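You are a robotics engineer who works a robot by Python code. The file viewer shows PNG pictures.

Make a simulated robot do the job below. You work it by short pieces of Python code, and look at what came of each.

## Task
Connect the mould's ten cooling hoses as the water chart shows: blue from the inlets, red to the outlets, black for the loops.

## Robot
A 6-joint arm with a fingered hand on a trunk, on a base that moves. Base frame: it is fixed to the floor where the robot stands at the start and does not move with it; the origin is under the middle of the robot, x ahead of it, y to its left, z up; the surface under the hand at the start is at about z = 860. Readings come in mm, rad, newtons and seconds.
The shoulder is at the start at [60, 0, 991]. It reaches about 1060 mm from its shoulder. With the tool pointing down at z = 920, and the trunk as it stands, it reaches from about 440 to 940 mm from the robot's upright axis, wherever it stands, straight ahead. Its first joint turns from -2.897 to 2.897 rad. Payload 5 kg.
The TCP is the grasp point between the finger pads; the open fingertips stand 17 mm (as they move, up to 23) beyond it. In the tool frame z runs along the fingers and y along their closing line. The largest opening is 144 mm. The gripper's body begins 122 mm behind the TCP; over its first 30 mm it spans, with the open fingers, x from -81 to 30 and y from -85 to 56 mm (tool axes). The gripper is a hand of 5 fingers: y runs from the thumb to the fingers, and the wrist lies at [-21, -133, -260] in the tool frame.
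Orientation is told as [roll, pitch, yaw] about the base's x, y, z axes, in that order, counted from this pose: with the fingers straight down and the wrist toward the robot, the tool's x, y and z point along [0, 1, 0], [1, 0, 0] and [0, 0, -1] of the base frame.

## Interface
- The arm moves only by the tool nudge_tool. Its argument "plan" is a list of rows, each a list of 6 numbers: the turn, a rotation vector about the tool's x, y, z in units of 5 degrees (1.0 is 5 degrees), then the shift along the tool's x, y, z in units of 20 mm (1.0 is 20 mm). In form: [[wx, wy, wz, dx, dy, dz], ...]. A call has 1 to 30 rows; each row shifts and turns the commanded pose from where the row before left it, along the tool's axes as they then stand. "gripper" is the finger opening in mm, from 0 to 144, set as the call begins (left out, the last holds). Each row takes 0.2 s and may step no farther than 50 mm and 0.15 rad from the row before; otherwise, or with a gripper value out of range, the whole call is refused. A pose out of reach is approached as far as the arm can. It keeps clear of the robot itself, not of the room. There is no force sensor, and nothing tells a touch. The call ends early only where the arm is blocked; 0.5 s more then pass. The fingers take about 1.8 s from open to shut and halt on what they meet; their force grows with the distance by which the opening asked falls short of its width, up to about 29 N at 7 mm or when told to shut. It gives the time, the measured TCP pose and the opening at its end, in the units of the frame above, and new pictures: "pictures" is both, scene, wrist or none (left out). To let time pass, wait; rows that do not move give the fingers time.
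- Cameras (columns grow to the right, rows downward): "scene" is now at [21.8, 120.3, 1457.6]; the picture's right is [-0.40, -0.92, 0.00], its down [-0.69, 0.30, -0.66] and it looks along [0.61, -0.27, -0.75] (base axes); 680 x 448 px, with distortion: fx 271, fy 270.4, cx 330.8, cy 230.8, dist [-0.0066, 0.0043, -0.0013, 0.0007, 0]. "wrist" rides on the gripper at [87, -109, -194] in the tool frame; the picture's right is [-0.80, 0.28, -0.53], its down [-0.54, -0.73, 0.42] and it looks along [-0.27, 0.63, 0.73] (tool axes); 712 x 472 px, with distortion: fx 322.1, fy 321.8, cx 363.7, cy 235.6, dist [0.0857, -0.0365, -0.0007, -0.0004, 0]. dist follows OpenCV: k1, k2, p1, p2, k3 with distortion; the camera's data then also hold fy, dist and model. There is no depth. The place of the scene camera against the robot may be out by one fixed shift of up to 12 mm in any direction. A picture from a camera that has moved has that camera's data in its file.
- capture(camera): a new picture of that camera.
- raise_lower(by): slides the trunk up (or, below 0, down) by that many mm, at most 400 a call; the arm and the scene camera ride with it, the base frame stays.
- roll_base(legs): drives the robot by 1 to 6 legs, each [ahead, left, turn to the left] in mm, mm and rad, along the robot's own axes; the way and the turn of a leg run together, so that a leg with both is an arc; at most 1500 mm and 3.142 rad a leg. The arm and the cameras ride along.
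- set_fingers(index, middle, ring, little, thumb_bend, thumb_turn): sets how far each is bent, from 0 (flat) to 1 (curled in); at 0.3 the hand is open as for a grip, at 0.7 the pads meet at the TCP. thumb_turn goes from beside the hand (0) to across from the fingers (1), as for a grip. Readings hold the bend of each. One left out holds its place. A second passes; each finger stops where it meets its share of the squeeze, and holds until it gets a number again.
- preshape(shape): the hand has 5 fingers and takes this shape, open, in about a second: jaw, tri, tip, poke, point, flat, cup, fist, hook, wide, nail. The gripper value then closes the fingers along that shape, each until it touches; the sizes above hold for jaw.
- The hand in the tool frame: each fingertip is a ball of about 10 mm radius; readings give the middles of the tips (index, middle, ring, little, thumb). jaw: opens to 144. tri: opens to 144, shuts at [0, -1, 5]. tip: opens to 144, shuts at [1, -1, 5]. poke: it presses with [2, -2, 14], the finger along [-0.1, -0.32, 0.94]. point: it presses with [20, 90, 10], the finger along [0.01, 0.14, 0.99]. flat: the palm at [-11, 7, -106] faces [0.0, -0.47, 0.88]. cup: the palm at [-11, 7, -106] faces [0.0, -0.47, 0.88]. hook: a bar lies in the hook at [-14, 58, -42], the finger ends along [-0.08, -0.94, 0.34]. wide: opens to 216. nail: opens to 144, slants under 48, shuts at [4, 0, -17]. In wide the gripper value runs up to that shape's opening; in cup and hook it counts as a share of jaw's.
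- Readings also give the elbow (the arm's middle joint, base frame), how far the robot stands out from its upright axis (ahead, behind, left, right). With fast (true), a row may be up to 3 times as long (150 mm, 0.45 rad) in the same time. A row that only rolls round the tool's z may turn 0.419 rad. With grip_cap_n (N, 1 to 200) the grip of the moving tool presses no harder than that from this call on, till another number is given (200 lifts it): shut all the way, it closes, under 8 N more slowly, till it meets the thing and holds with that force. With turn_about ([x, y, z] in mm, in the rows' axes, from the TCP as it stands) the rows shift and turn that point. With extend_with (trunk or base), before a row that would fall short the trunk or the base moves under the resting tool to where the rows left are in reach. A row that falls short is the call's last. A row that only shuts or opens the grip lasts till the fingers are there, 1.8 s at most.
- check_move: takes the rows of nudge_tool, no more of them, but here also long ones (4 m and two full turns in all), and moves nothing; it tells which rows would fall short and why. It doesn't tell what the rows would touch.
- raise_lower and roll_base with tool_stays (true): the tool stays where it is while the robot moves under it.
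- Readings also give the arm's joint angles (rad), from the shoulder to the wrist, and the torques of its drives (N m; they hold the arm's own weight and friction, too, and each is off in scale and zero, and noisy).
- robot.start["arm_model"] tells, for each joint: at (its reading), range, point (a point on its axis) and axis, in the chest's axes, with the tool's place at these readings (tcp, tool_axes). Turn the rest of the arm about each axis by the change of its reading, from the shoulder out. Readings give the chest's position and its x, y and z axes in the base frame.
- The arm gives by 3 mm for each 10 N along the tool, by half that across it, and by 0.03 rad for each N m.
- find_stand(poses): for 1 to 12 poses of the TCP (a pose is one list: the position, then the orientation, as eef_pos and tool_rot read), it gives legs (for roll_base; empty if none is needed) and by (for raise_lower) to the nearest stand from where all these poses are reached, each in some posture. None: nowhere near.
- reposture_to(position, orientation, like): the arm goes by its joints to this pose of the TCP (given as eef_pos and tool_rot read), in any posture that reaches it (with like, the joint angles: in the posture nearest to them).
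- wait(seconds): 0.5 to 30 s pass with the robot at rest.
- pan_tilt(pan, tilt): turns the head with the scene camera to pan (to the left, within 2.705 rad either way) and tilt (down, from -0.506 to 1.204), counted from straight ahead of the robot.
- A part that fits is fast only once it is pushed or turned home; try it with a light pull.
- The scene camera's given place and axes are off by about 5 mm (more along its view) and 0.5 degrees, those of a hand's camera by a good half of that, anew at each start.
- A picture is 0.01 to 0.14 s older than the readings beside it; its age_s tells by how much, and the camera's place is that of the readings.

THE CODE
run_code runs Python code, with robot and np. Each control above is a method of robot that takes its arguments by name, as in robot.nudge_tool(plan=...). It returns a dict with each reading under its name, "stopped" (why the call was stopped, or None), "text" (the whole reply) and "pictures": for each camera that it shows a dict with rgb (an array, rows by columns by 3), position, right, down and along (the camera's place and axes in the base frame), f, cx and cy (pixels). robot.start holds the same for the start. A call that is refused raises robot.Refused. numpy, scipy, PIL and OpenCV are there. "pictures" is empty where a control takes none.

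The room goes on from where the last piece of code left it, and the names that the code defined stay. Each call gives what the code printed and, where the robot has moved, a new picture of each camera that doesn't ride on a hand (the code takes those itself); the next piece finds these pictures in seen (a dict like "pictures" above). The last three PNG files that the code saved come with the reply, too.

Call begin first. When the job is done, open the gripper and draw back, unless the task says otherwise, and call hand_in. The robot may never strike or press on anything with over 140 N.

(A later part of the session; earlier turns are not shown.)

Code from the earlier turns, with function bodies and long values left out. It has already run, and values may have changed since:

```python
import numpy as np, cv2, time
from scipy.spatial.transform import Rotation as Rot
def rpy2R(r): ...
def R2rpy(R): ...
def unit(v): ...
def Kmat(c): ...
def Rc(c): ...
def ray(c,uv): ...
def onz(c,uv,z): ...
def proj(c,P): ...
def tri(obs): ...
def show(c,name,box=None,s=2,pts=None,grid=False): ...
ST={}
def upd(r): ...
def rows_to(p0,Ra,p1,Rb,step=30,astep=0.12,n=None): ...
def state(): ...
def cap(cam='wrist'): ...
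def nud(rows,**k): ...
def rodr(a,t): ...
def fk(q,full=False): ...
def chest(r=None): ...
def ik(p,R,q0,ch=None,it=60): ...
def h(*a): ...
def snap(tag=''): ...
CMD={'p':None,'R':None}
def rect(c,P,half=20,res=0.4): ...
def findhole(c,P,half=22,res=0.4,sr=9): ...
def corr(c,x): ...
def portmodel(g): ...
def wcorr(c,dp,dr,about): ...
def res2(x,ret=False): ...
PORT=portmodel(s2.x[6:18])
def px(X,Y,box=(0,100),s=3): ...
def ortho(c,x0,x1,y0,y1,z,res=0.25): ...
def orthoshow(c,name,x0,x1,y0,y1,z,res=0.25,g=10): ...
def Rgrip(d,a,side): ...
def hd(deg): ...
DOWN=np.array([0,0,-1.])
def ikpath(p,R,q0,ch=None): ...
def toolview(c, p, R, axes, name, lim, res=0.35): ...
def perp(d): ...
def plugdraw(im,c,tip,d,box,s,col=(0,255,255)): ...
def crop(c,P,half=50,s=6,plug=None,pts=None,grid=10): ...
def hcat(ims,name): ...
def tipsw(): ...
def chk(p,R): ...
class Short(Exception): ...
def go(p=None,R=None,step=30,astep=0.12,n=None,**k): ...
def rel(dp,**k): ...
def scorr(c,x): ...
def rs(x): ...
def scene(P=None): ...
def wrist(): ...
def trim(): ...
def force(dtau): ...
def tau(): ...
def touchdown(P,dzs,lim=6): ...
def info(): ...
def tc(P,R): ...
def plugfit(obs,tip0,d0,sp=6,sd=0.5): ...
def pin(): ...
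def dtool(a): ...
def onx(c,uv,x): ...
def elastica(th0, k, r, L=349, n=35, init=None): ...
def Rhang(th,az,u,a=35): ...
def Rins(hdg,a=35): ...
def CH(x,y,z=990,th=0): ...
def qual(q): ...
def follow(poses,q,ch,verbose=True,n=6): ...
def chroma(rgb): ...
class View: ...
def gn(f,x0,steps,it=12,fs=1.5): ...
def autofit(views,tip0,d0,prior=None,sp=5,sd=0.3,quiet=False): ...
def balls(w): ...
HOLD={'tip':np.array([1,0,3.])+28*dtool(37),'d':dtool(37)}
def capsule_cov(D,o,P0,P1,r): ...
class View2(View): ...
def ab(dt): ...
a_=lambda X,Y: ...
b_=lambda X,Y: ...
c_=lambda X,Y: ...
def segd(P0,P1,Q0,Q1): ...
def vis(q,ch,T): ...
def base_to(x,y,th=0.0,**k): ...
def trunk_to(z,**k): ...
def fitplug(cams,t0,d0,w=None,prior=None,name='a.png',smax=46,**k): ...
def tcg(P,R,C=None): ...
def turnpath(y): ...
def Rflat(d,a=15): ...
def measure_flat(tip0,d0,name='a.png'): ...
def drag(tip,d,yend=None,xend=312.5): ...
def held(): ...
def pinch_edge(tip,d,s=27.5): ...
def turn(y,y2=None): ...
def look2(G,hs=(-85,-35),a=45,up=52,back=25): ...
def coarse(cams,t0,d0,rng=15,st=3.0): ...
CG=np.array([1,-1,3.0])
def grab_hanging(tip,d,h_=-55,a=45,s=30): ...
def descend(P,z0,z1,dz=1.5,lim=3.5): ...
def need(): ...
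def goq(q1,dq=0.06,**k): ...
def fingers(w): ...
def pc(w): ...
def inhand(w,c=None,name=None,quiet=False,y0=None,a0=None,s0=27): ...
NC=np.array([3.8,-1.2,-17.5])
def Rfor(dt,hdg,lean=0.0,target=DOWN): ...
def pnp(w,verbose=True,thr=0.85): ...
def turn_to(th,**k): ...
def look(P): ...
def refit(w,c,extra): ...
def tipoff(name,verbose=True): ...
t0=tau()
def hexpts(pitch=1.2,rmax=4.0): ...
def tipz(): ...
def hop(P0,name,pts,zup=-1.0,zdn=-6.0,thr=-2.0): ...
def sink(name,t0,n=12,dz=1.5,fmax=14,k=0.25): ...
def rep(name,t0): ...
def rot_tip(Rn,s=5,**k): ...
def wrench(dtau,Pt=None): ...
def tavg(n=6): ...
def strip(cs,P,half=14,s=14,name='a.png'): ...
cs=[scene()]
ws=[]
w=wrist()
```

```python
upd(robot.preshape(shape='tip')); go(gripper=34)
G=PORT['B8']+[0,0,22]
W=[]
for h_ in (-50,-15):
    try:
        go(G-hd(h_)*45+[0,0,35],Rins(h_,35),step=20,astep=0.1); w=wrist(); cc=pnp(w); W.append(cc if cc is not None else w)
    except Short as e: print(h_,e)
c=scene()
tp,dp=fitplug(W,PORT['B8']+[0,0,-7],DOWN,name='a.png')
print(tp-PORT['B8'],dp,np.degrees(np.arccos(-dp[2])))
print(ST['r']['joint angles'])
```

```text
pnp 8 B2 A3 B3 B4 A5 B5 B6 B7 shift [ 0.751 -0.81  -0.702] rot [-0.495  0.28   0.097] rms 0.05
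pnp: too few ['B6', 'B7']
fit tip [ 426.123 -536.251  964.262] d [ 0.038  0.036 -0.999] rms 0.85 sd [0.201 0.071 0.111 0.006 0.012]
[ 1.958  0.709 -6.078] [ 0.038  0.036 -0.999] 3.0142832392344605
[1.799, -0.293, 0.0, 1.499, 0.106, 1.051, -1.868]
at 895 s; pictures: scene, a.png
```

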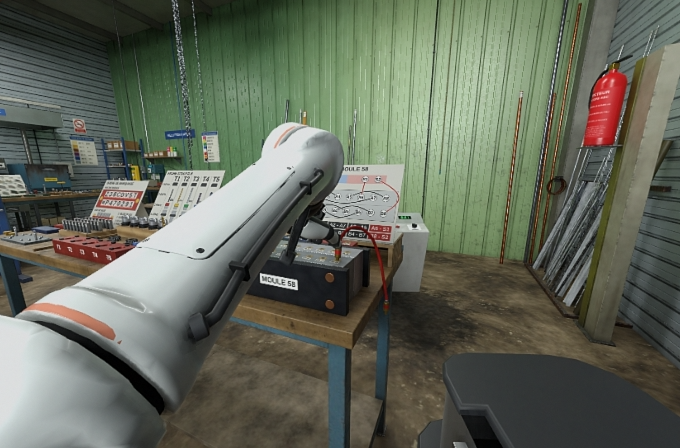

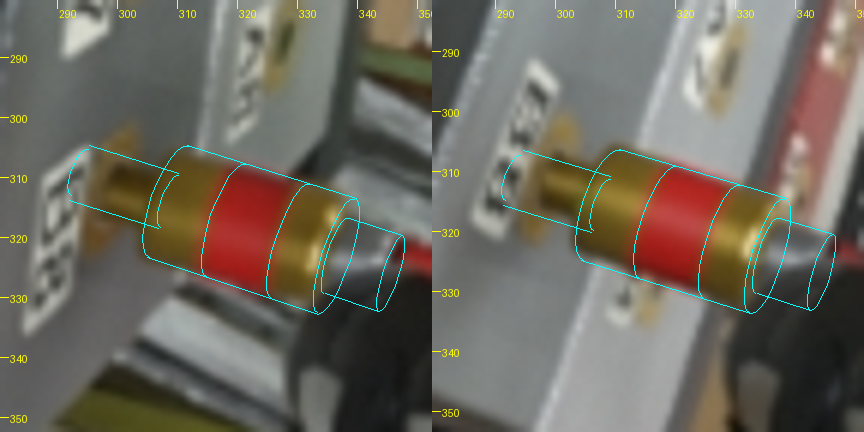

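```python
tp=PORT['B8']+[0.3,0.3,-6.1]; dp=unit([0.0,0.04,-1])
R=Rins(-50,35); g=tp-31*dp
go(tcg(g-hd(-50)*40+[0,0,25],R,CG),R,step=20,astep=0.1)
go(tcg(g-hd(-50)*25,R,CG),step=10); trim(); w=wrist(); cc=pnp(w); off=cc['p']-w['p']
go(tcg(g,R,CG)-off,step=6); w=wrist(); cc=pnp(w); print('pinch centre - g',cc['p']+cc['R']@CG-g)
i0=crop(cc,g,36,6,(tp,dp))
go(gripper=0); w=wrist(); cc=pnp(w); print(held())
HOLD['tip']=cc['R'].T@(tp-cc['p']); HOLD['d']=cc['R'].T@dp
hcat([i0,crop(cc,g,36,6,(tp,dp))],'a.png')
```

```text
trim [-0.623 -1.252 -0.983] [-0.001 -0.003  0.001]
pnp 4 B3 B4 B5 B6 shift [ 0.016 -1.533 -0.714] rot [ 0.615  0.138 -0.605] rms 0.10
pnp 4 B4 B5 B6 B7 shift [ 0.635 -1.765  0.08 ] rot [ 0.344 -0.064 -0.666] rms 0.04
pinch centre - g [ 1.169 -0.177 -0.803]
pnp 4 B4 B5 B6 B7 shift [ 0.494 -0.963  0.435] rot [ 0.324 -0.126 -0.455] rms 0.04
29.9
at 902 s; pictures: scene, a.png
```

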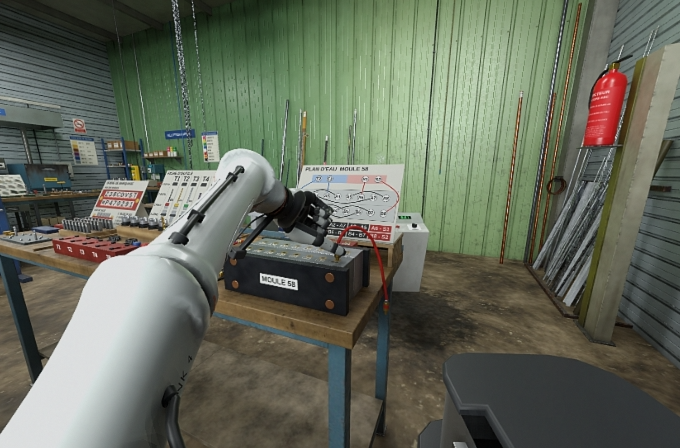

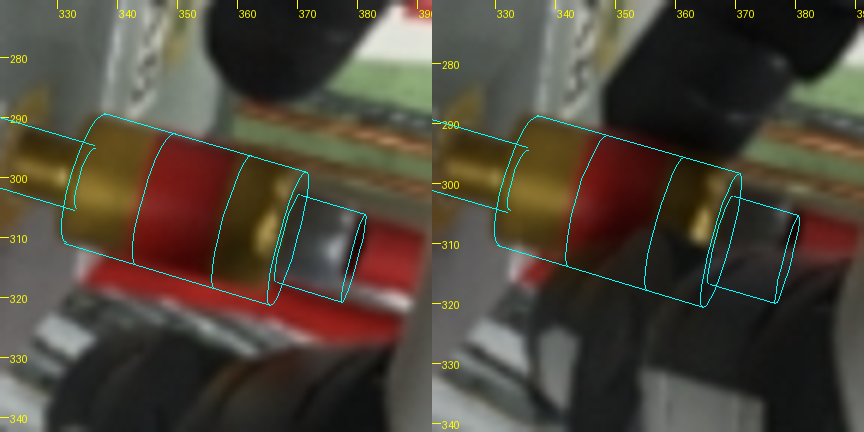

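```python
t0=tau(); ws=[]
for i in range(12):
    rel([0,0,-1.5]); w=rep('B8',t0); F=force(tau()-t0)
    if i%2==1 or F[2]>28: ws.append(crop(w,PORT['B8']+[0,0,15],32,6,(w['p']+w['R']@HOLD['tip'],w['R']@HOLD['d'])))
    if F[2]>28: break
hcat(ws[:4],'a.png'); 
if len(ws)>4: hcat(ws[4:],'b.png')
```

```text
cmd [-1.177  2.39  -6.705] F [2.84  0.209 3.08 ] tip [-0.802  2.054 -5.824] d [ 0.     0.037 -0.999] sep 29.4 tips x [0.7 0. ]
cmd [-1.177  2.39  -8.205] F [2.222 2.187 4.879] tip [-0.956  1.809 -6.048] d [ 0.003  0.038 -0.999] sep 29.4 tips x [0.7 0. ]
cmd [-1.177  2.39  -9.705] F [3.652 0.666 6.378] tip [-0.487  1.859 -7.076] d [ 0.003  0.038 -0.999] sep 29.4 tips x [0.7 0. ]
cmd [ -1.177   2.39  -11.205] F [ 0.782 -0.471  8.314] tip [-0.911  2.612 -6.972] d [ 0.005  0.039 -0.999] sep 29.4 tips x [0.7 0. ]
cmd [ -1.177   2.39  -12.705] F [2.566 2.224 9.92 ] tip [-0.737  1.355 -6.944] d [ 0.007  0.037 -0.999] sep 30.2 tips x [0.9 0. ]
cmd [ -1.177   2.39  -14.205] F [ 1.298  1.669 13.811] tip [-1.348  1.312 -7.078] d [ 0.011  0.038 -0.999] sep 30.2 tips x [0.9 0. ]
cmd [ -1.177   2.39  -15.705] F [ 1.912  2.242 15.825] tip [-1.446  1.186 -7.327] d [ 0.011  0.038 -0.999] sep 30.2 tips x [0.9 0. ]
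cmd [ -1.177   2.39  -17.205] F [ 2.487  1.932 17.903] tip [-1.027  1.213 -7.942] d [ 0.013  0.038 -0.999] sep 30.2 tips x [0.9 0. ]
Traceback (most recent call last):
  File "code103", line 4, in <module>
    rel([0,0,-1.5]); w=rep('B8',t0); F=force(tau()-t0)
    ~~~^^^^^^^^^^^^
  File "code16", line 17, in rel
    return go(CMD['p']+np.array(dp,float),**k)
  File "code16", line 13, in go
    CMD['p']=None; raise Short('off %s %s\n%s'%(e,er,r['text']))
                   ^^^^^^^^^^^^^^^^^^^^^^^^^^^^^^^^^^^^^^^^^^^^^
Short: off [ 0.395 -0.719 10.331] [ 0.    -0.016  0.003]
time_s: 906.1
eef_pos: [424.4, -535.0, 995.3]
tool_rot: [-0.97, -0.012, 0.701]
grip_width: 9.8
shape: tip
bend: [0.67, 1.0, 1.0, 1.0, 0.67, 1.0]
fingertips: [[0.9, 14.6, 6.6], [-11.9, -2.8, -83.0], [-36.2, -5.7, -92.8], [-52.9, -8.0, -100.2], [-2.8, -15.2, 2.7]]
joint angles: [1.461, -0.117, 0.0, 1.433, -0.981, 1.082, -0.705]
joint torques: [0.11, -8.2, 1.92, -9.95, 0.8, 1.25, 0.93]
elbow: [-157.8, -643.7, 1016.4]
joints allow a turn about the tool's z of: [2.443, -1.047]
trunk travel left (down, up): [-69.0, 521.0]
robot x, y, heading: [-131.4, -699.4, 1.936]
stands out: [319.0, 319.0, 319.0, 615.0]
chest position: [-130.8, -699.6, 659.8]
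chest axes: [[-0.3595, 0.9331, 0.0003], [-0.9331, -0.3595, 0.0], [0.0001, -0.0003, 1.0]]
head pan, tilt: [-1.525, 0.218]
at 906 s; pictures: scene
```

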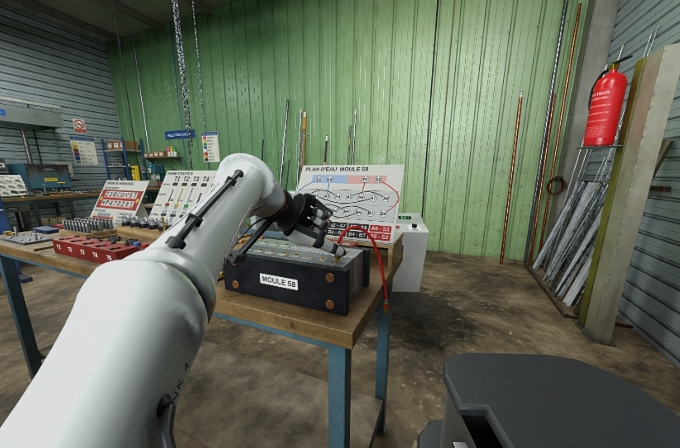

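```python
CMD['p']=ST['p']-ST['e']
TOL=[10,0.04]
def go(p=None,R=None,step=30,astep=0.12,n=None,**k):
    if CMD['p'] is None: CMD['p']=ST['p'].copy(); CMD['R']=ST['R'].copy()
    p=CMD['p'].copy() if p is None else np.array(p,float)
    R=CMD['R'] if R is None else R
    rows=rows_to(CMD['p'],CMD['R'],p,R,step,astep,n)
    t=robot.check_move(plan=rows if len(rows)<=30 else rows_to(CMD['p'],CMD['R'],p,R,n=30))['text']
    if not t.startswith('every row'): raise Short(t)
    r=nud(rows,**k)
    CMD['p']=p.copy(); CMD['R']=R.copy()
    e=ST['p']-p; er=Rot.from_matrix(ST['R']@R.T).as_rotvec(); ST['e']=e; ST['er']=er
    if r.get('stopped') or np.linalg.norm(e)>TOL[0] or np.linalg.norm(er)>TOL[1]:
        CMD['p']=None; raise Short('off %s %s\n%s'%(e,er,r['text']))
    return r
TOL[:]=[30,0.08]
w=rep('B8',t0)
ws=[crop(w,PORT['B8']+[0,0,15],32,6,(w['p']+w['R']@HOLD['tip'],w['R']@HOLD['d']))]
for i in range(6):
    rel([0,0,-1.5]); w=rep('B8',t0); F=force(tau()-t0)
    if i%2==1 or F[2]>30: ws.append(crop(w,PORT['B8']+[0,0,15],32,6,(w['p']+w['R']@HOLD['tip'],w['R']@HOLD['d'])))
    if F[2]>30: break
hcat(ws[:4],'a.png')
```

```text
cmd [ -1.177   2.39  -18.705] F [ 2.142  1.866 17.621] tip [-0.931  1.217 -9.526] d [ 0.013  0.038 -0.999] sep 29.8 tips x [ 0.9 -2.8]
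cmd [ -1.177   2.39  -20.205] F [ 1.213  3.29  18.812] tip [-1.683  1.348 -9.863] d [ 0.014  0.04  -0.999] sep 29.5 tips x [ 0.9 -4.3]
cmd [ -1.177   2.39  -21.705] F [-0.525  2.167 20.3  ] tip [ -1.119   1.389 -10.118] d [ 0.016  0.04  -0.999] sep 29.5 tips x [ 0.9 -4.3]
cmd [ -1.177   2.39  -23.205] F [-1.259  2.301 21.758] tip [ -1.768   1.938 -11.31 ] d [ 0.018  0.04  -0.999] sep 29.3 tips x [ 0.9 -4.8]
cmd [ -1.177   2.39  -24.705] F [-1.604  2.023 22.254] tip [ -1.919   1.828 -11.534] d [ 0.018  0.04  -0.999] sep 29.3 tips x [ 0.9 -4.8]
cmd [ -1.177   2.39  -26.205] F [-1.407  2.087 23.483] tip [ -2.384   1.676 -12.186] d [ 0.021  0.04  -0.999] sep 29.3 tips x [ 0.9 -5.7]
cmd [ -1.177   2.39  -27.705] F [-1.607  2.428 24.783] tip [ -2.153   1.892 -13.755] d [ 0.021  0.04  -0.999] sep 28.8 tips x [ 0.9 -7. ]
at 909 s; pictures: scene, a.png
```

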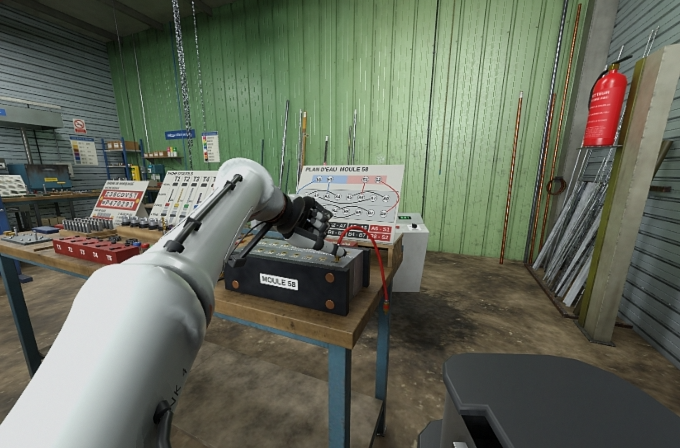

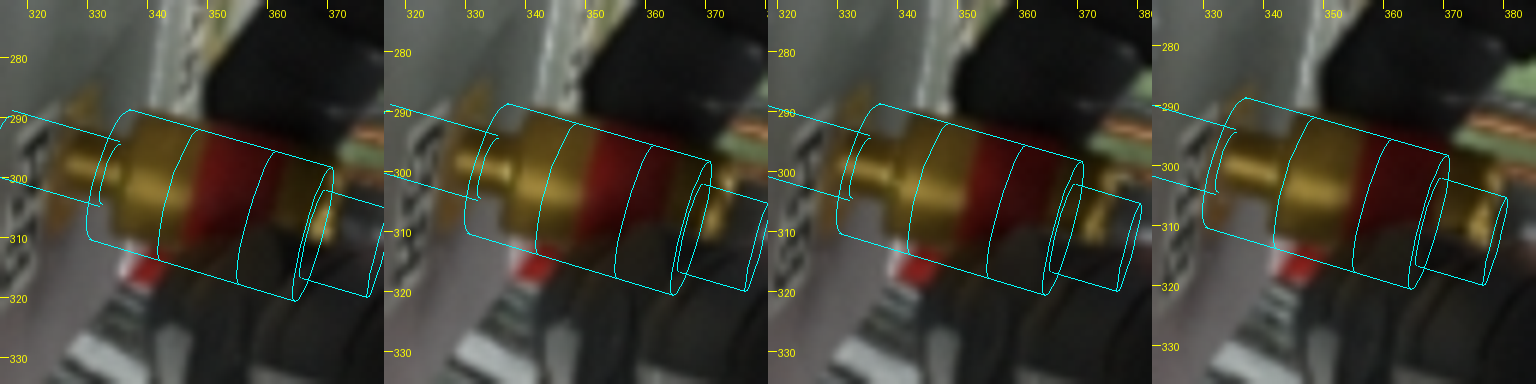

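```python
ws=[]
for i in range(4):
    rel([0,0,3.5]); w=rep('B8',t0)
ws.append(crop(w,PORT['B8']+[0,0,15],32,6))
for i in range(8):
    rel([0,0,1.5]); w=rep('B8',t0); F=force(tau()-t0)
    if i%3==1 or F[2]<-6: ws.append(crop(w,PORT['B8']+[0,0,15],32,6))
    if F[2]<-6: break
hcat(ws[:4],'a.png')
```

```text
cmd [ -1.177   2.39  -24.205] F [-1.669  1.724 18.99 ] tip [ -1.694   2.707 -13.809] d [ 0.017  0.039 -0.999] sep 28.8 tips x [ 0.9 -7. ]
cmd [ -1.177   2.39  -20.705] F [-4.115  2.143 13.805] tip [ -2.219   2.94  -13.775] d [ 0.011  0.04  -0.999] sep 28.8 tips x [ 0.9 -7. ]
cmd [ -1.177   2.39  -17.205] F [-5.252  1.714  7.701] tip [ -1.696   2.258 -12.905] d [ 0.007  0.04  -0.999] sep 29.1 tips x [ 0.9 -5.9]
cmd [ -1.177   2.39  -13.705] F [-4.479  2.75   2.311] tip [ -2.216   2.241 -12.624] d [ 0.002  0.041 -0.999] sep 29.1 tips x [ 0.9 -5.9]
cmd [ -1.177   2.39  -12.205] F [-4.306  2.751 -1.639] tip [ -2.613   2.366 -12.785] d [-0.001  0.041 -0.999] sep 29.1 tips x [ 0.9 -5.9]
cmd [ -1.177   2.39  -10.705] F [-3.511  0.263 -4.436] tip [ -2.647   2.442 -12.281] d [-0.003  0.043 -0.999] sep 29.1 tips x [ 0.9 -5.9]
cmd [-1.177  2.39  -9.205] F [-5.099  2.172 -5.819] tip [ -2.514   2.476 -12.344] d [-0.004  0.044 -0.999] sep 29.1 tips x [ 0.9 -5.9]
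cmd [-1.177  2.39  -7.705] F [-5.259  2.114 -9.245] tip [ -1.507   1.983 -11.686] d [-0.008  0.044 -0.999] sep 30.8 tips x [ 0.9 -6.7]
at 913 s; pictures: scene, a.png
```

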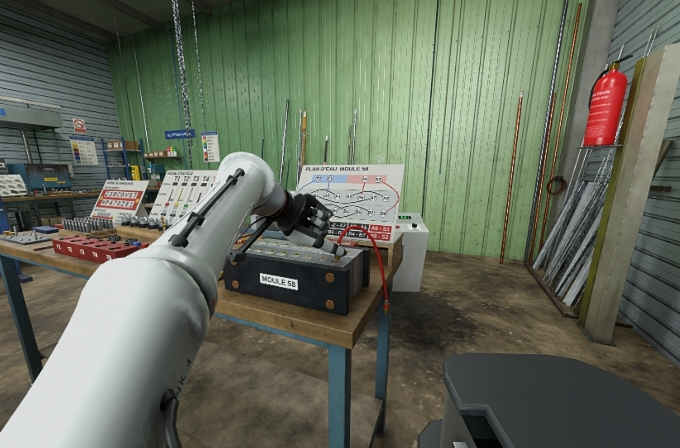

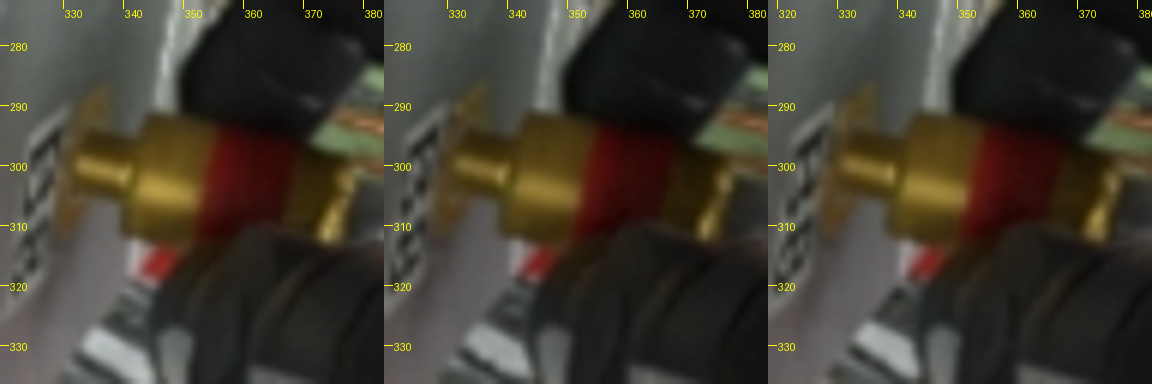

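```python
rel([0,0,-4.5]); go(gripper=30); 
R=Rins(-50,35); g=tp-32*dp
w=wrist(); cc=pnp(w); off=cc['p']-w['p']+ (w['p']-CMD['p'])
go(tcg(g,R,CG)-off,R,step=6); w=wrist(); cc=pnp(w); print('pinch centre - g',cc['p']+cc['R']@CG-g)
c=scene()
def plugat(w,name,dep,c=None,fn='a.png',cc=None):
    """fit a plug that stands in a port: its axis passes through the port's mouth"""
    cc=cc or pnp(w,False) or w; P=PORT[name]
    def prior(t,d):
        m=t+d*(P[2]-t[2])/d[2]; return np.r_[(m[:2]-P[:2])/0.25,d[:2]/0.05]
    t,d=fitplug([cc]+([c] if c is not None else []),P+[0,0,-dep],DOWN,w=w,prior=prior,name=fn)
    print(name,'depth %.1f'%(P[2]-t[2]),'top leans (deg) x %.1f y %.1f'%tuple(np.degrees(-d[:2]))); return t,d
tp,dp=plugat(w,'B8',6,c)
t0=tau(); go(gripper=0); print(force(tau()-t0),held())
w=wrist(); cc=pnp(w); HOLD['tip']=cc['R'].T@(tp-cc['p']); HOLD['d']=cc['R'].T@dp
_=plugat(w,'B8',6,scene(),'b.png')
```

```text
pnp 3 B4 B5 B6 shift [ 1.396 -2.122 -0.708] rot [ 0.48   0.062 -0.514] rms 0.05
pnp 4 B4 B5 B6 B7 shift [ 0.06  -1.441 -1.4  ] rot [ 0.361  0.247 -0.432] rms 0.02
pinch centre - g [-0.317  0.449 -1.742]
fit tip [ 421.27  -538.812  969.187] d [ 0.244 -0.148 -0.958] rms 1.23 sd [0.693 0.312 0.23  0.008 0.015]
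B8 depth 1.2 top leans (deg) x -14.0 y 8.5
[ 2.553 -0.61  -0.393] 29.700000000000003
pnp 4 B4 B5 B6 B7 shift [ 0.718 -1.743 -0.042] rot [ 0.504 -0.047 -0.496] rms 0.03
fit tip [ 424.832 -537.208  967.813] d [ 0.242 -0.067 -0.968] rms 0.80 sd [0.467 0.221 0.204 0.01  0.016]
B8 depth 2.5 top leans (deg) x -13.9 y 3.8
at 917 s; pictures: scene, a.png, b.png
```

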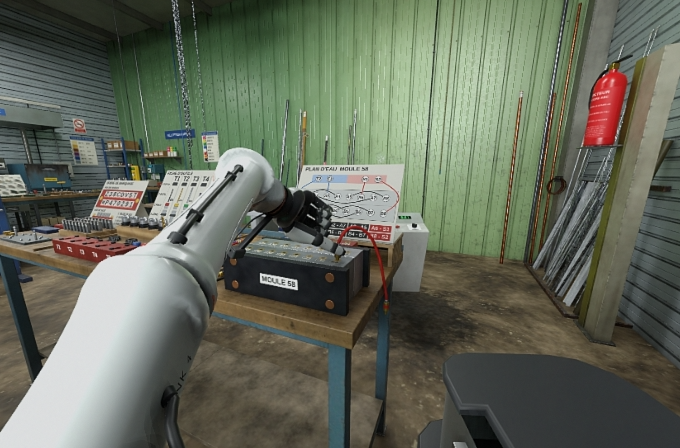

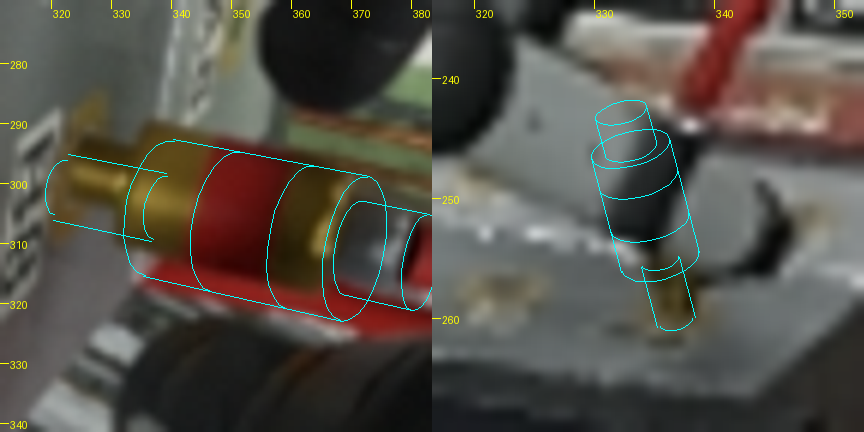

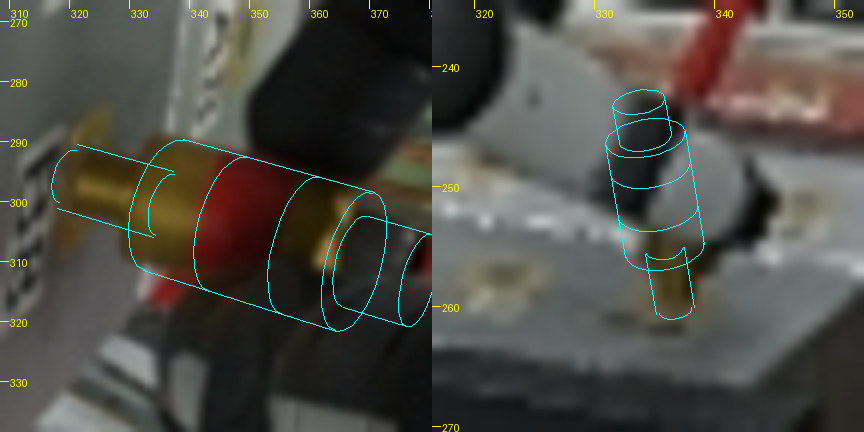

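```python
tp=PORT['B8']+[0.1,0.2,-6.1]; dp=unit([0.0,0.04,-1])
HOLD['tip']=cc['R'].T@(tp-cc['p']); HOLD['d']=cc['R'].T@dp
t0=tau(); Pc=CMD['p'].copy()
go(Pc+[0,0,-6],n=2); w=rep('B8',t0); ws=[crop(w,PORT['B8']+[0,0,15],32,6)]; cs=[scene()]
for r_,an in [(1.5,130),(3,130),(3,175),(3,220),(3,265),(3,310),(3,355),(3,40),(3,85),(3,130),(0,0)]:
    go(Pc+[0,0,-6]+r_*hd(an)); print(r_,an,end=' '); w=rep('B8',t0); ws.append(crop(w,PORT['B8']+[0,0,15],32,6)); cs.append(scene())
hcat([ws[i] for i in (0,2,4,6)],'a.png'); hcat([ws[i] for i in (8,9,10,11)],'b.png'); strip([cs[i] for i in (0,2,4,6,8,10)],PORT['B8']+[0,0,25],16,11,'c.png')
```

```text
cmd [ -0.904   2.656 -10.755] F [ 0.057 -0.191 10.192] tip [-1.085  2.068 -6.21 ] d [ 0.01   0.041 -0.999] sep 30.3 tips x [ 2.3 -0.2]
1.5 130 cmd [ -1.869   3.805 -10.755] F [-0.322 -1.566  9.774] tip [-0.817  2.058 -6.084] d [ 0.009  0.04  -0.999] sep 30.3 tips x [ 2.3 -0.2]
3 130 cmd [ -2.833   4.954 -10.755] F [ 3.695 -0.978  9.636] tip [-1.309  2.473 -6.082] d [ 0.01   0.039 -0.999] sep 30.3 tips x [ 2.3 -0.2]
3 175 cmd [ -3.893   2.917 -10.755] F [4.924 0.951 9.957] tip [-1.971  2.486 -5.579] d [ 0.012  0.039 -0.999] sep 30.3 tips x [ 2.3 -0.2]
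3 220 cmd [ -3.203   0.728 -10.755] F [2.418 1.853 9.116] tip [-1.571  0.753 -6.467] d [ 0.01   0.04  -0.999] sep 30.3 tips x [ 2.3 -0.2]
3 265 cmd [ -1.166  -0.333 -10.755] F [-1.771  4.221  9.003] tip [-1.347  0.631 -5.749] d [ 0.009  0.039 -0.999] sep 29.6 tips x [2.3 1.4]
3 310 cmd [  1.024   0.358 -10.755] F [-7.058  2.918  8.589] tip [ 0.456  0.596 -6.186] d [ 0.006  0.04  -0.999] sep 29.4 tips x [3.4 1.4]
3 355 cmd [  2.084   2.394 -10.755] F [-8.753 -1.646  9.703] tip [ 0.404  2.029 -5.754] d [ 0.006  0.04  -0.999] sep 29.7 tips x [3.3 1.1]
3 40 cmd [  1.394   4.584 -10.755] F [-6.729 -2.426 10.227] tip [ 0.816  1.956 -5.51 ] d [ 0.006  0.039 -0.999] sep 29.3 tips x [ 3.3 -0.3]
3 85 cmd [ -0.643   5.645 -10.755] F [-3.443 -3.339 11.067] tip [ 0.076  2.851 -5.802] d [ 0.007  0.038 -0.999] sep 29.3 tips x [ 3.3 -0.3]
3 130 cmd [ -2.833   4.954 -10.755] F [ 3.018 -2.007  9.974] tip [-1.482  2.961 -6.495] d [ 0.008  0.038 -0.999] sep 29.3 tips x [ 3.3 -0.3]
0 0 cmd [ -0.904   2.656 -10.755] F [-0.895  1.255  9.343] tip [-0.108  1.551 -5.851] d [ 0.009  0.039 -0.999] sep 29.4 tips x [3.3 0.5]
at 923 s; pictures: scene, a.png, b.png, c.png
```

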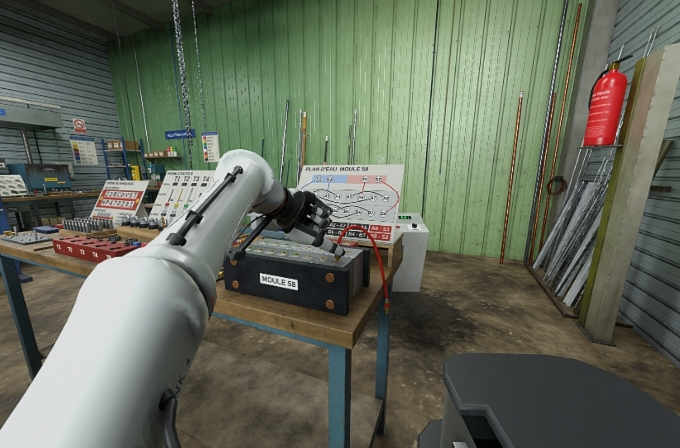

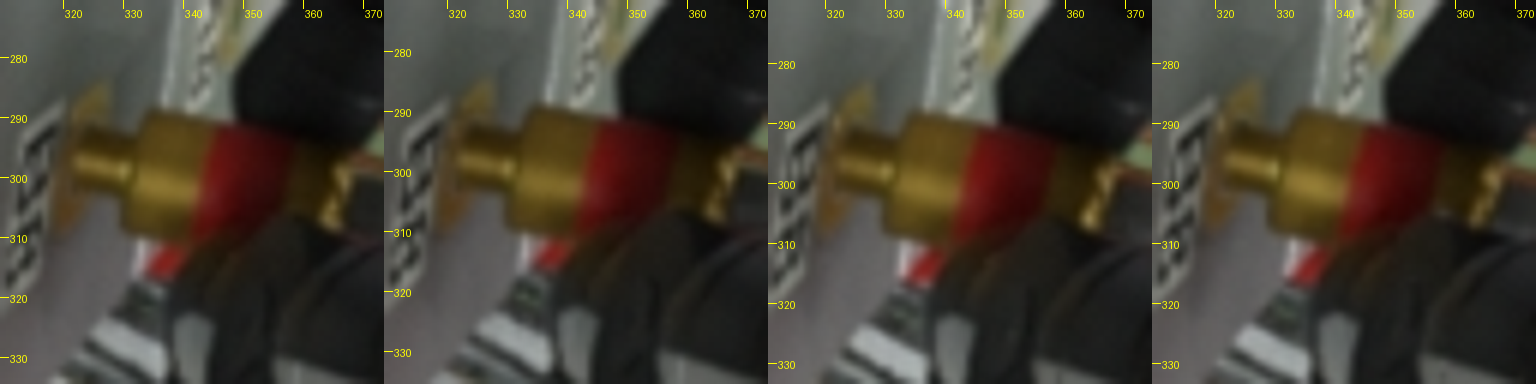

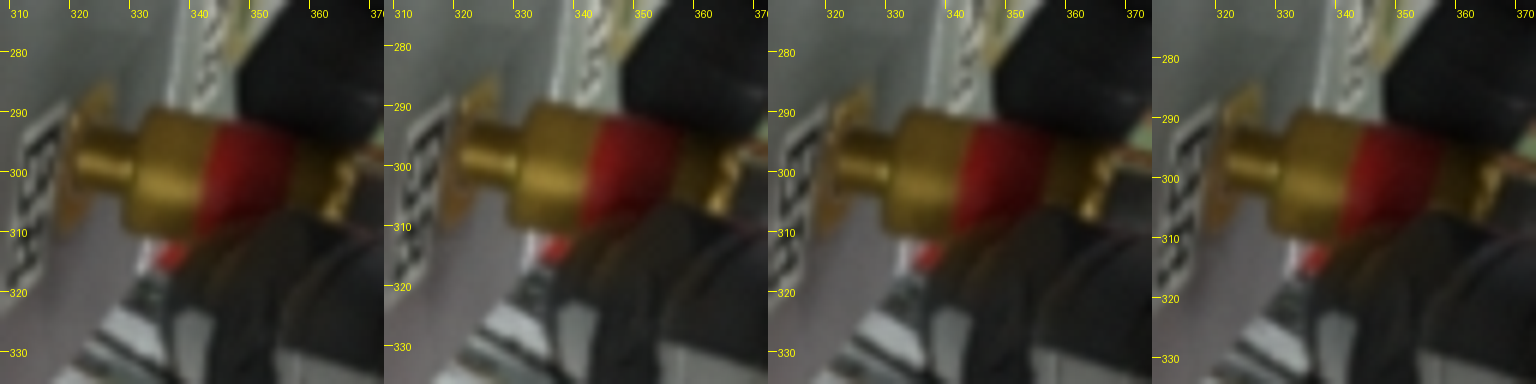

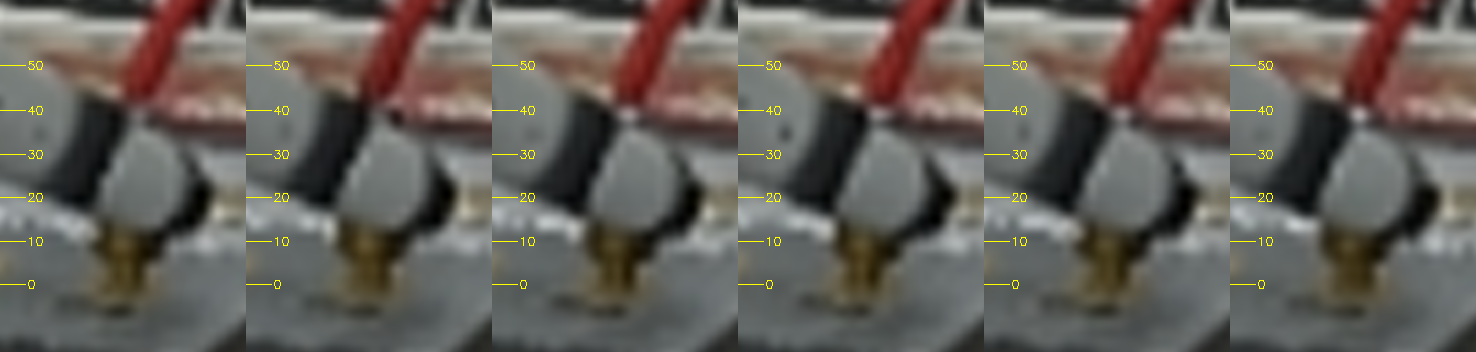

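```python
ws=[]; cs=[]
for r_,an in [(4.5,125),(6,125),(7.5,125),(2,125)]:
    go(Pc+[0,0,-7]+r_*hd(an)); print(r_,an,end=' '); w=rep('B8',t0); ws.append(crop(w,PORT['B8']+[0,0,15],32,6)); cs.append(scene())
hcat(ws,'a.png'); ws=[]
Pw=CMD['p']+CMD['R']@CG
for h_ in (-56,-62,-50):
    R=Rins(h_,35); go(Pw-R@CG,R,astep=0.03); print(h_,end=' '); w=rep('B8',t0); ws.append(crop(w,PORT['B8']+[0,0,15],32,6)); cs.append(scene())
hcat(ws,'b.png'); strip(cs,PORT['B8']+[0,0,25],16,10,'c.png')
for c in cs: 
    m=c['rgb'][280:330,370:410].astype(int); red=(m[...,0]-m[...,1]>50); ys,xs=np.nonzero(red[:18]); print(xs.mean()+370,end=' ')
```

```text
4.5 125 cmd [ -3.485   6.342 -11.755] F [ 3.593 -2.477 10.37 ] tip [-1.766  2.874 -6.638] d [ 0.01   0.038 -0.999] sep 29.4 tips x [3.3 0.5]
6 125 cmd [ -4.346   7.571 -11.755] F [ 0.701 -4.665  8.892] tip [-3.42   4.018 -7.629] d [ 0.008  0.037 -0.999] sep 30.9 tips x [1.  0.5]
7.5 125 cmd [ -5.206   8.8   -11.755] F [ 2.026 -5.777  8.573] tip [-3.578  4.228 -7.371] d [ 0.009  0.035 -0.999] sep 29.4 tips x [1.2 0.5]
2 125 cmd [ -2.052   4.294 -11.755] F [-1.884 -2.517  8.645] tip [-2.903  2.683 -8.37 ] d [ 0.006  0.037 -0.999] sep 29.4 tips x [1.2 0.5]
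-56 cmd [ -1.951   4.301 -11.755] F [ 0.196 -0.879  6.528] tip [-2.891  2.247 -8.586] d [ 0.007  0.034 -0.999] sep 29.8 tips x [1.2 1.9]
-62 cmd [ -1.851   4.297 -11.755] F [5.1   0.416 6.993] tip [-3.278  2.838 -8.014] d [ 0.008  0.039 -0.999] sep 30.0 tips x [1.2 1. ]
-50 cmd [ -2.052   4.294 -11.755] F [-0.822 -1.947  9.381] tip [-2.603  1.877 -8.329] d [ 0.007  0.041 -0.999] sep 30.8 tips x [2.3 1.1]
384.6111111111111 384.54285714285714 384.4166666666667 384.86842105263156 384.46153846153845 383.94736842105266 384.17241379310343
at 932 s; pictures: scene, a.png, b.png, c.png
```

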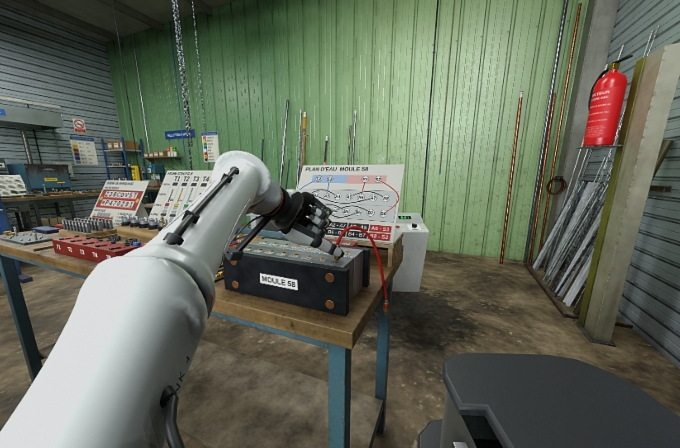

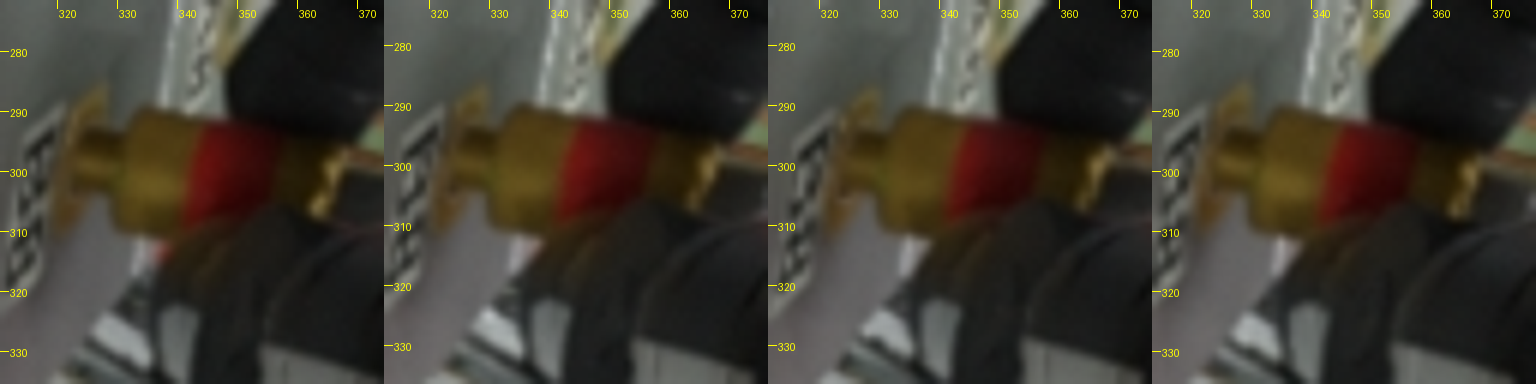

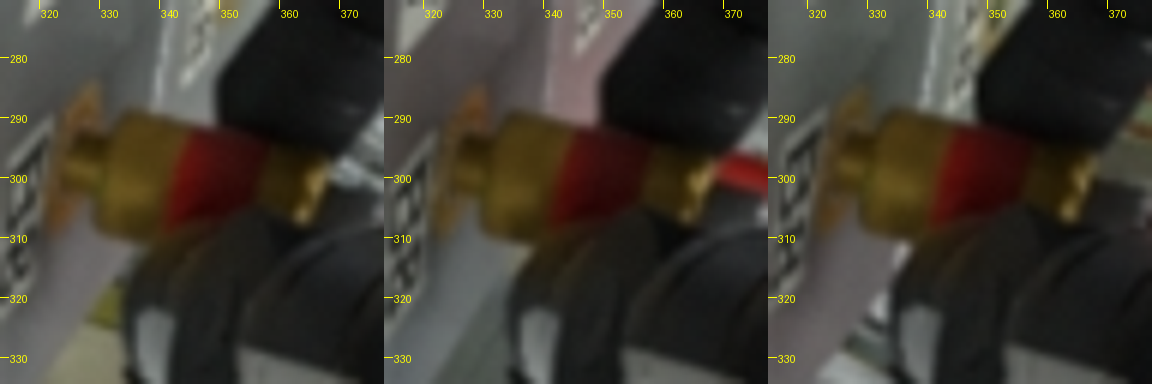

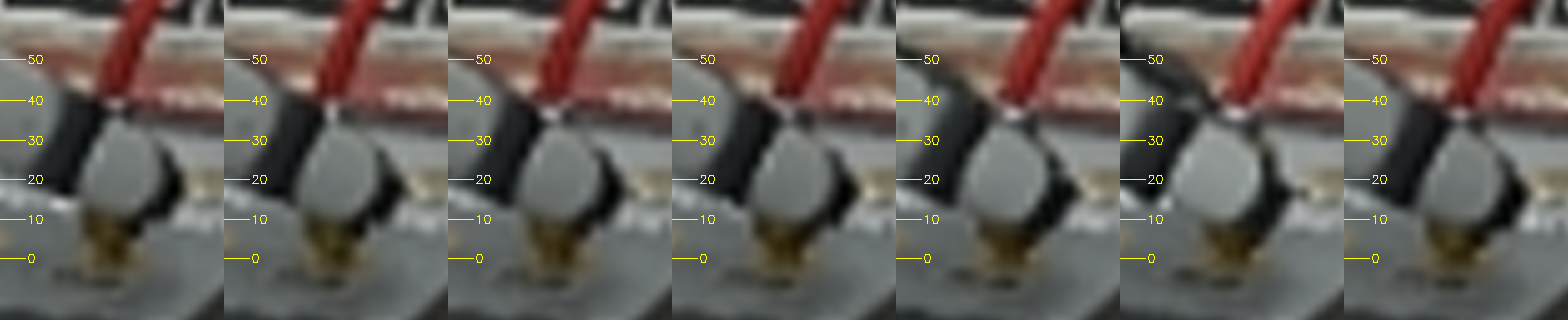

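```python
def meas(name,t0):
    F=force(tau()-t0); w=wrist(); t=w['p']+w['R']@HOLD['tip']-PORT[name]; return F,t,w
ws=[]; zc=CMD['p'][2]
Pn=Pc+4*hd(125)
seq=[(0,0),(1.5,125),(0,0),(1.5,305),(0,0),(2,35),(0,0),(2,215),(0,0),(2,125),(0,0),(2,305)]
F=np.array([0,0,9.])
for i,(r_,an) in enumerate(seq):
    zc-=np.clip((13-F[2])*0.5,-1,2.0)
    p=Pn+r_*hd(an); p[2]=zc; go(p); F,t,w=meas('B8',t0); print(r_,an,'zc %.1f'%(zc-Pc[2]),'F',F,'tip',t,'sep %.1f'%held())
    if i%3==2: ws.append(crop(w,PORT['B8']+[0,0,15],32,6))
hcat(ws,'a.png')
```

```text
0 0 zc -9.0 F [ 1.925 -1.177 10.936] tip [-2.927  2.818 -7.975] sep 30.8
1.5 125 zc -10.0 F [ 2.742 -3.555 12.399] tip [-3.254  3.639 -8.709] sep 30.8
0 0 zc -10.3 F [ 1.559 -0.988 12.923] tip [-2.57   3.51  -9.453] sep 30.8
1.5 305 zc -10.4 F [ 1.349 -0.275 12.946] tip [-2.654  3.335 -9.639] sep 30.8
0 0 zc -10.4 F [ 1.015 -2.574 12.918] tip [-2.728  3.367 -9.655] sep 30.8
2 35 zc -10.4 F [-2.185 -3.769 12.45 ] tip [-2.415  3.657 -9.641] sep 30.1
0 0 zc -10.7 F [ 2.225 -0.319 14.884] tip [-3.574  2.769 -8.769] sep 30.4
2 215 zc -9.8 F [ 3.236  0.552 13.636] tip [-3.862  2.711 -8.566] sep 30.4
0 0 zc -9.5 F [-0.981 -1.278 11.122] tip [-3.126  3.198 -9.654] sep 30.4
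2 125 zc -10.4 F [ 1.588 -3.81  11.769] tip [-3.621  4.536 -9.769] sep 30.4
0 0 zc -11.0 F [ 1.177 -0.846 12.149] tip [-3.554  3.105 -9.883] sep 30.4
2 305 zc -11.4 F [-3.894 -0.547 10.741] tip [ -2.32    2.323 -10.194] sep 29.2
at 938 s; pictures: scene, a.png
```

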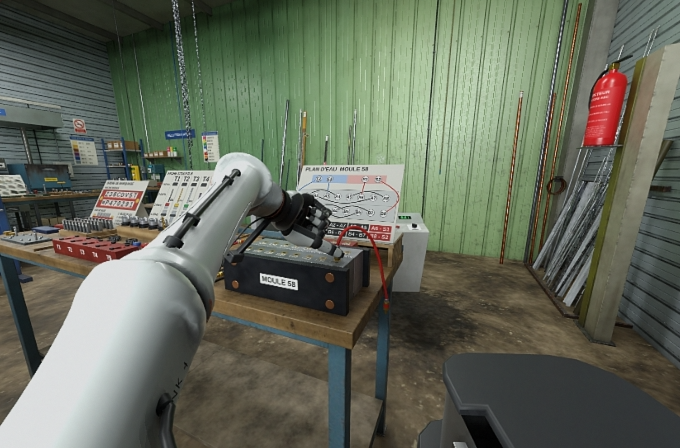

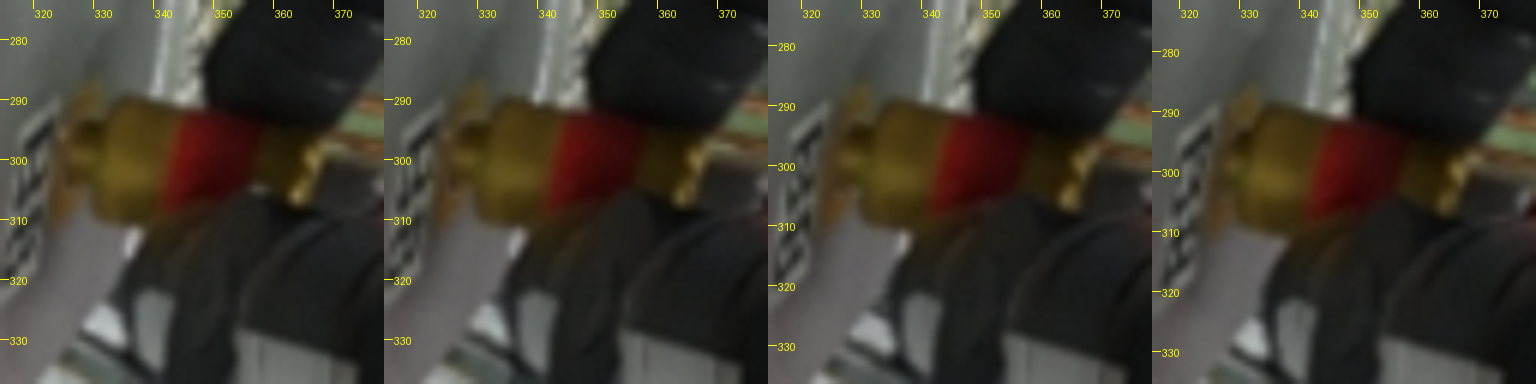

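```python
ws=[]
seq=[(0,0),(2.5,125),(0,0),(2.5,305),(0,0),(2.5,125),(0,0),(2.5,305),(0,0),(2.5,125),(0,0),(2.5,305),(0,0),(2.5,125),(0,0),(2.5,305)]
for i,(r_,an) in enumerate(seq):
    zc-=np.clip((17-F[2])*0.5,-1,2.0)
    p=Pn+r_*hd(an); p[2]=zc; go(p); F,t,w=meas('B8',t0); print(r_,an,'zc %.1f'%(zc-Pc[2]),'F',F,'tip',t,'sep %.1f'%held())
    if i%4==3: ws.append(crop(w,PORT['B8']+[0,0,15],32,6))
hcat(ws,'a.png')
```

```text
0 0 zc -13.4 F [ 0.447 -1.303 12.308] tip [ -2.894   3.194 -11.597] sep 29.2
2.5 125 zc -15.4 F [ 2.084 -4.351 14.54 ] tip [ -3.375   3.625 -12.602] sep 29.2
0 0 zc -16.7 F [ 0.049 -0.545 16.707] tip [ -3.417   3.478 -12.755] sep 29.2
2.5 305 zc -16.8 F [-3.594  1.348 16.475] tip [ -3.408   3.221 -13.339] sep 29.2
0 0 zc -17.1 F [-3.668 -2.227 16.133] tip [ -3.565   3.247 -13.36 ] sep 29.2
2.5 125 zc -17.5 F [ 0.422 -5.181 17.497] tip [ -4.3     3.333 -13.145] sep 29.2
0 0 zc -17.3 F [-2.722 -0.703 16.421] tip [ -4.395   3.409 -13.537] sep 29.2
2.5 305 zc -17.5 F [-6.929  0.716 16.197] tip [ -3.268   2.595 -13.248] sep 28.4
0 0 zc -17.9 F [-2.651 -1.434 17.638] tip [ -3.553   2.564 -13.451] sep 29.5
2.5 125 zc -17.6 F [ 0.266 -3.708 17.868] tip [ -4.209   3.431 -13.635] sep 29.5
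0 0 zc -17.2 F [-3.141 -0.463 16.321] tip [ -4.053   3.46  -13.894] sep 29.3
2.5 305 zc -17.5 F [-4.478  2.086 18.305] tip [ -3.993   3.268 -14.061] sep 29.3
0 0 zc -16.9 F [-3.49  -2.081 16.402] tip [ -4.018   3.208 -14.142] sep 29.3
2.5 125 zc -17.2 F [-2.441 -5.189 16.024] tip [ -3.447   3.688 -13.548] sep 29.3
0 0 zc -17.7 F [-3.551 -0.582 16.133] tip [ -3.449   3.541 -13.733] sep 29.3
2.5 305 zc -18.1 F [-4.298  2.14  16.209] tip [ -3.854   3.047 -13.26 ] sep 29.3
at 945 s; pictures: scene, a.png
```

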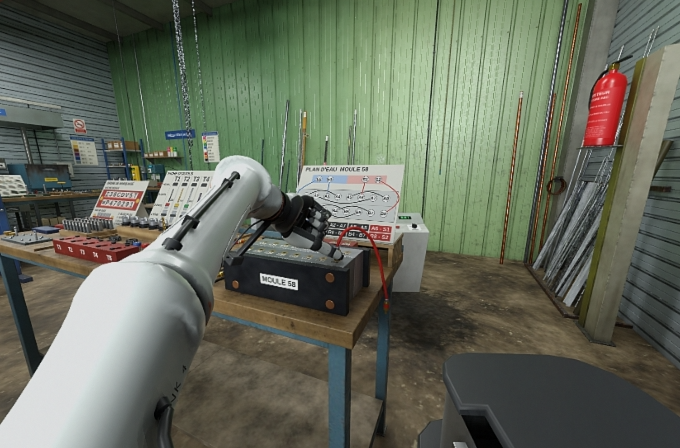

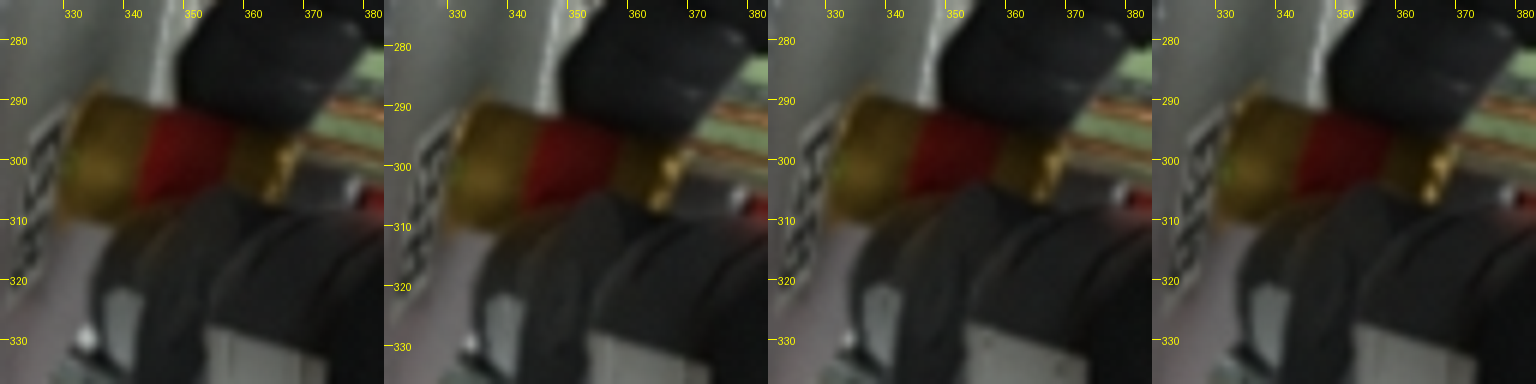

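```python
ws=[]
seq=[(0,0),(0,0),(0,0),(0,0),(0,0),(2.5,125),(0,0),(2.5,305),(0,0),(2.5,125),(0,0),(2.5,305)]
Pn2=Pn+[-1.5,0,0]
for i,(r_,an) in enumerate(seq):
    zc-=np.clip((-8-F[2])*0.5,-3.5,2.0)
    p=Pn2+r_*hd(an); p[2]=zc; go(p); F,t,w=meas('B8',t0); print(r_,an,'zc %.1f'%(zc-Pc[2]),'F',F,'tip',t,'sep %.1f'%held())
    if i%4==3: ws.append(crop(w,PORT['B8']+[0,0,15],32,6))
    if t[2]>-10: break
hcat(ws,'a.png')
```

```text
0 0 zc -14.6 F [-1.945 -1.621 11.143] tip [ -4.456   2.67  -13.255] sep 29.3
0 0 zc -11.1 F [-1.851 -0.571  6.538] tip [ -3.757   3.271 -13.694] sep 29.8
0 0 zc -7.6 F [-1.124 -3.481  2.311] tip [ -3.76    2.733 -13.073] sep 29.2
0 0 zc -4.1 F [-0.859 -2.448 -3.949] tip [ -4.367   3.568 -11.769] sep 29.0
0 0 zc -2.1 F [-0.842 -2.359 -7.66 ] tip [ -4.167   3.998 -12.029] sep 29.0
2.5 125 zc -1.9 F [ 0.406 -6.443 -8.27 ] tip [ -4.562   4.597 -10.893] sep 29.0
0 0 zc -2.0 F [-1.458 -3.16  -8.272] tip [ -5.037   4.015 -10.601] sep 28.8
2.5 305 zc -2.2 F [-2.45   0.794 -8.486] tip [ -3.641   3.227 -10.995] sep 30.6
0 0 zc -2.4 F [ -0.856  -2.533 -10.134] tip [ -3.409   3.848 -10.845] sep 30.6
2.5 125 zc -3.5 F [  2.017  -3.51  -10.62 ] tip [ -4.013   5.348 -10.278] sep 29.4
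0 0 zc -4.8 F [-3.228 -0.616 -7.857] tip [ -4.256   4.843 -11.347] sep 28.8
2.5 305 zc -4.7 F [-1.496  3.556 -5.034] tip [ -4.121   3.883 -10.153] sep 30.3
at 952 s; pictures: scene, a.png
```

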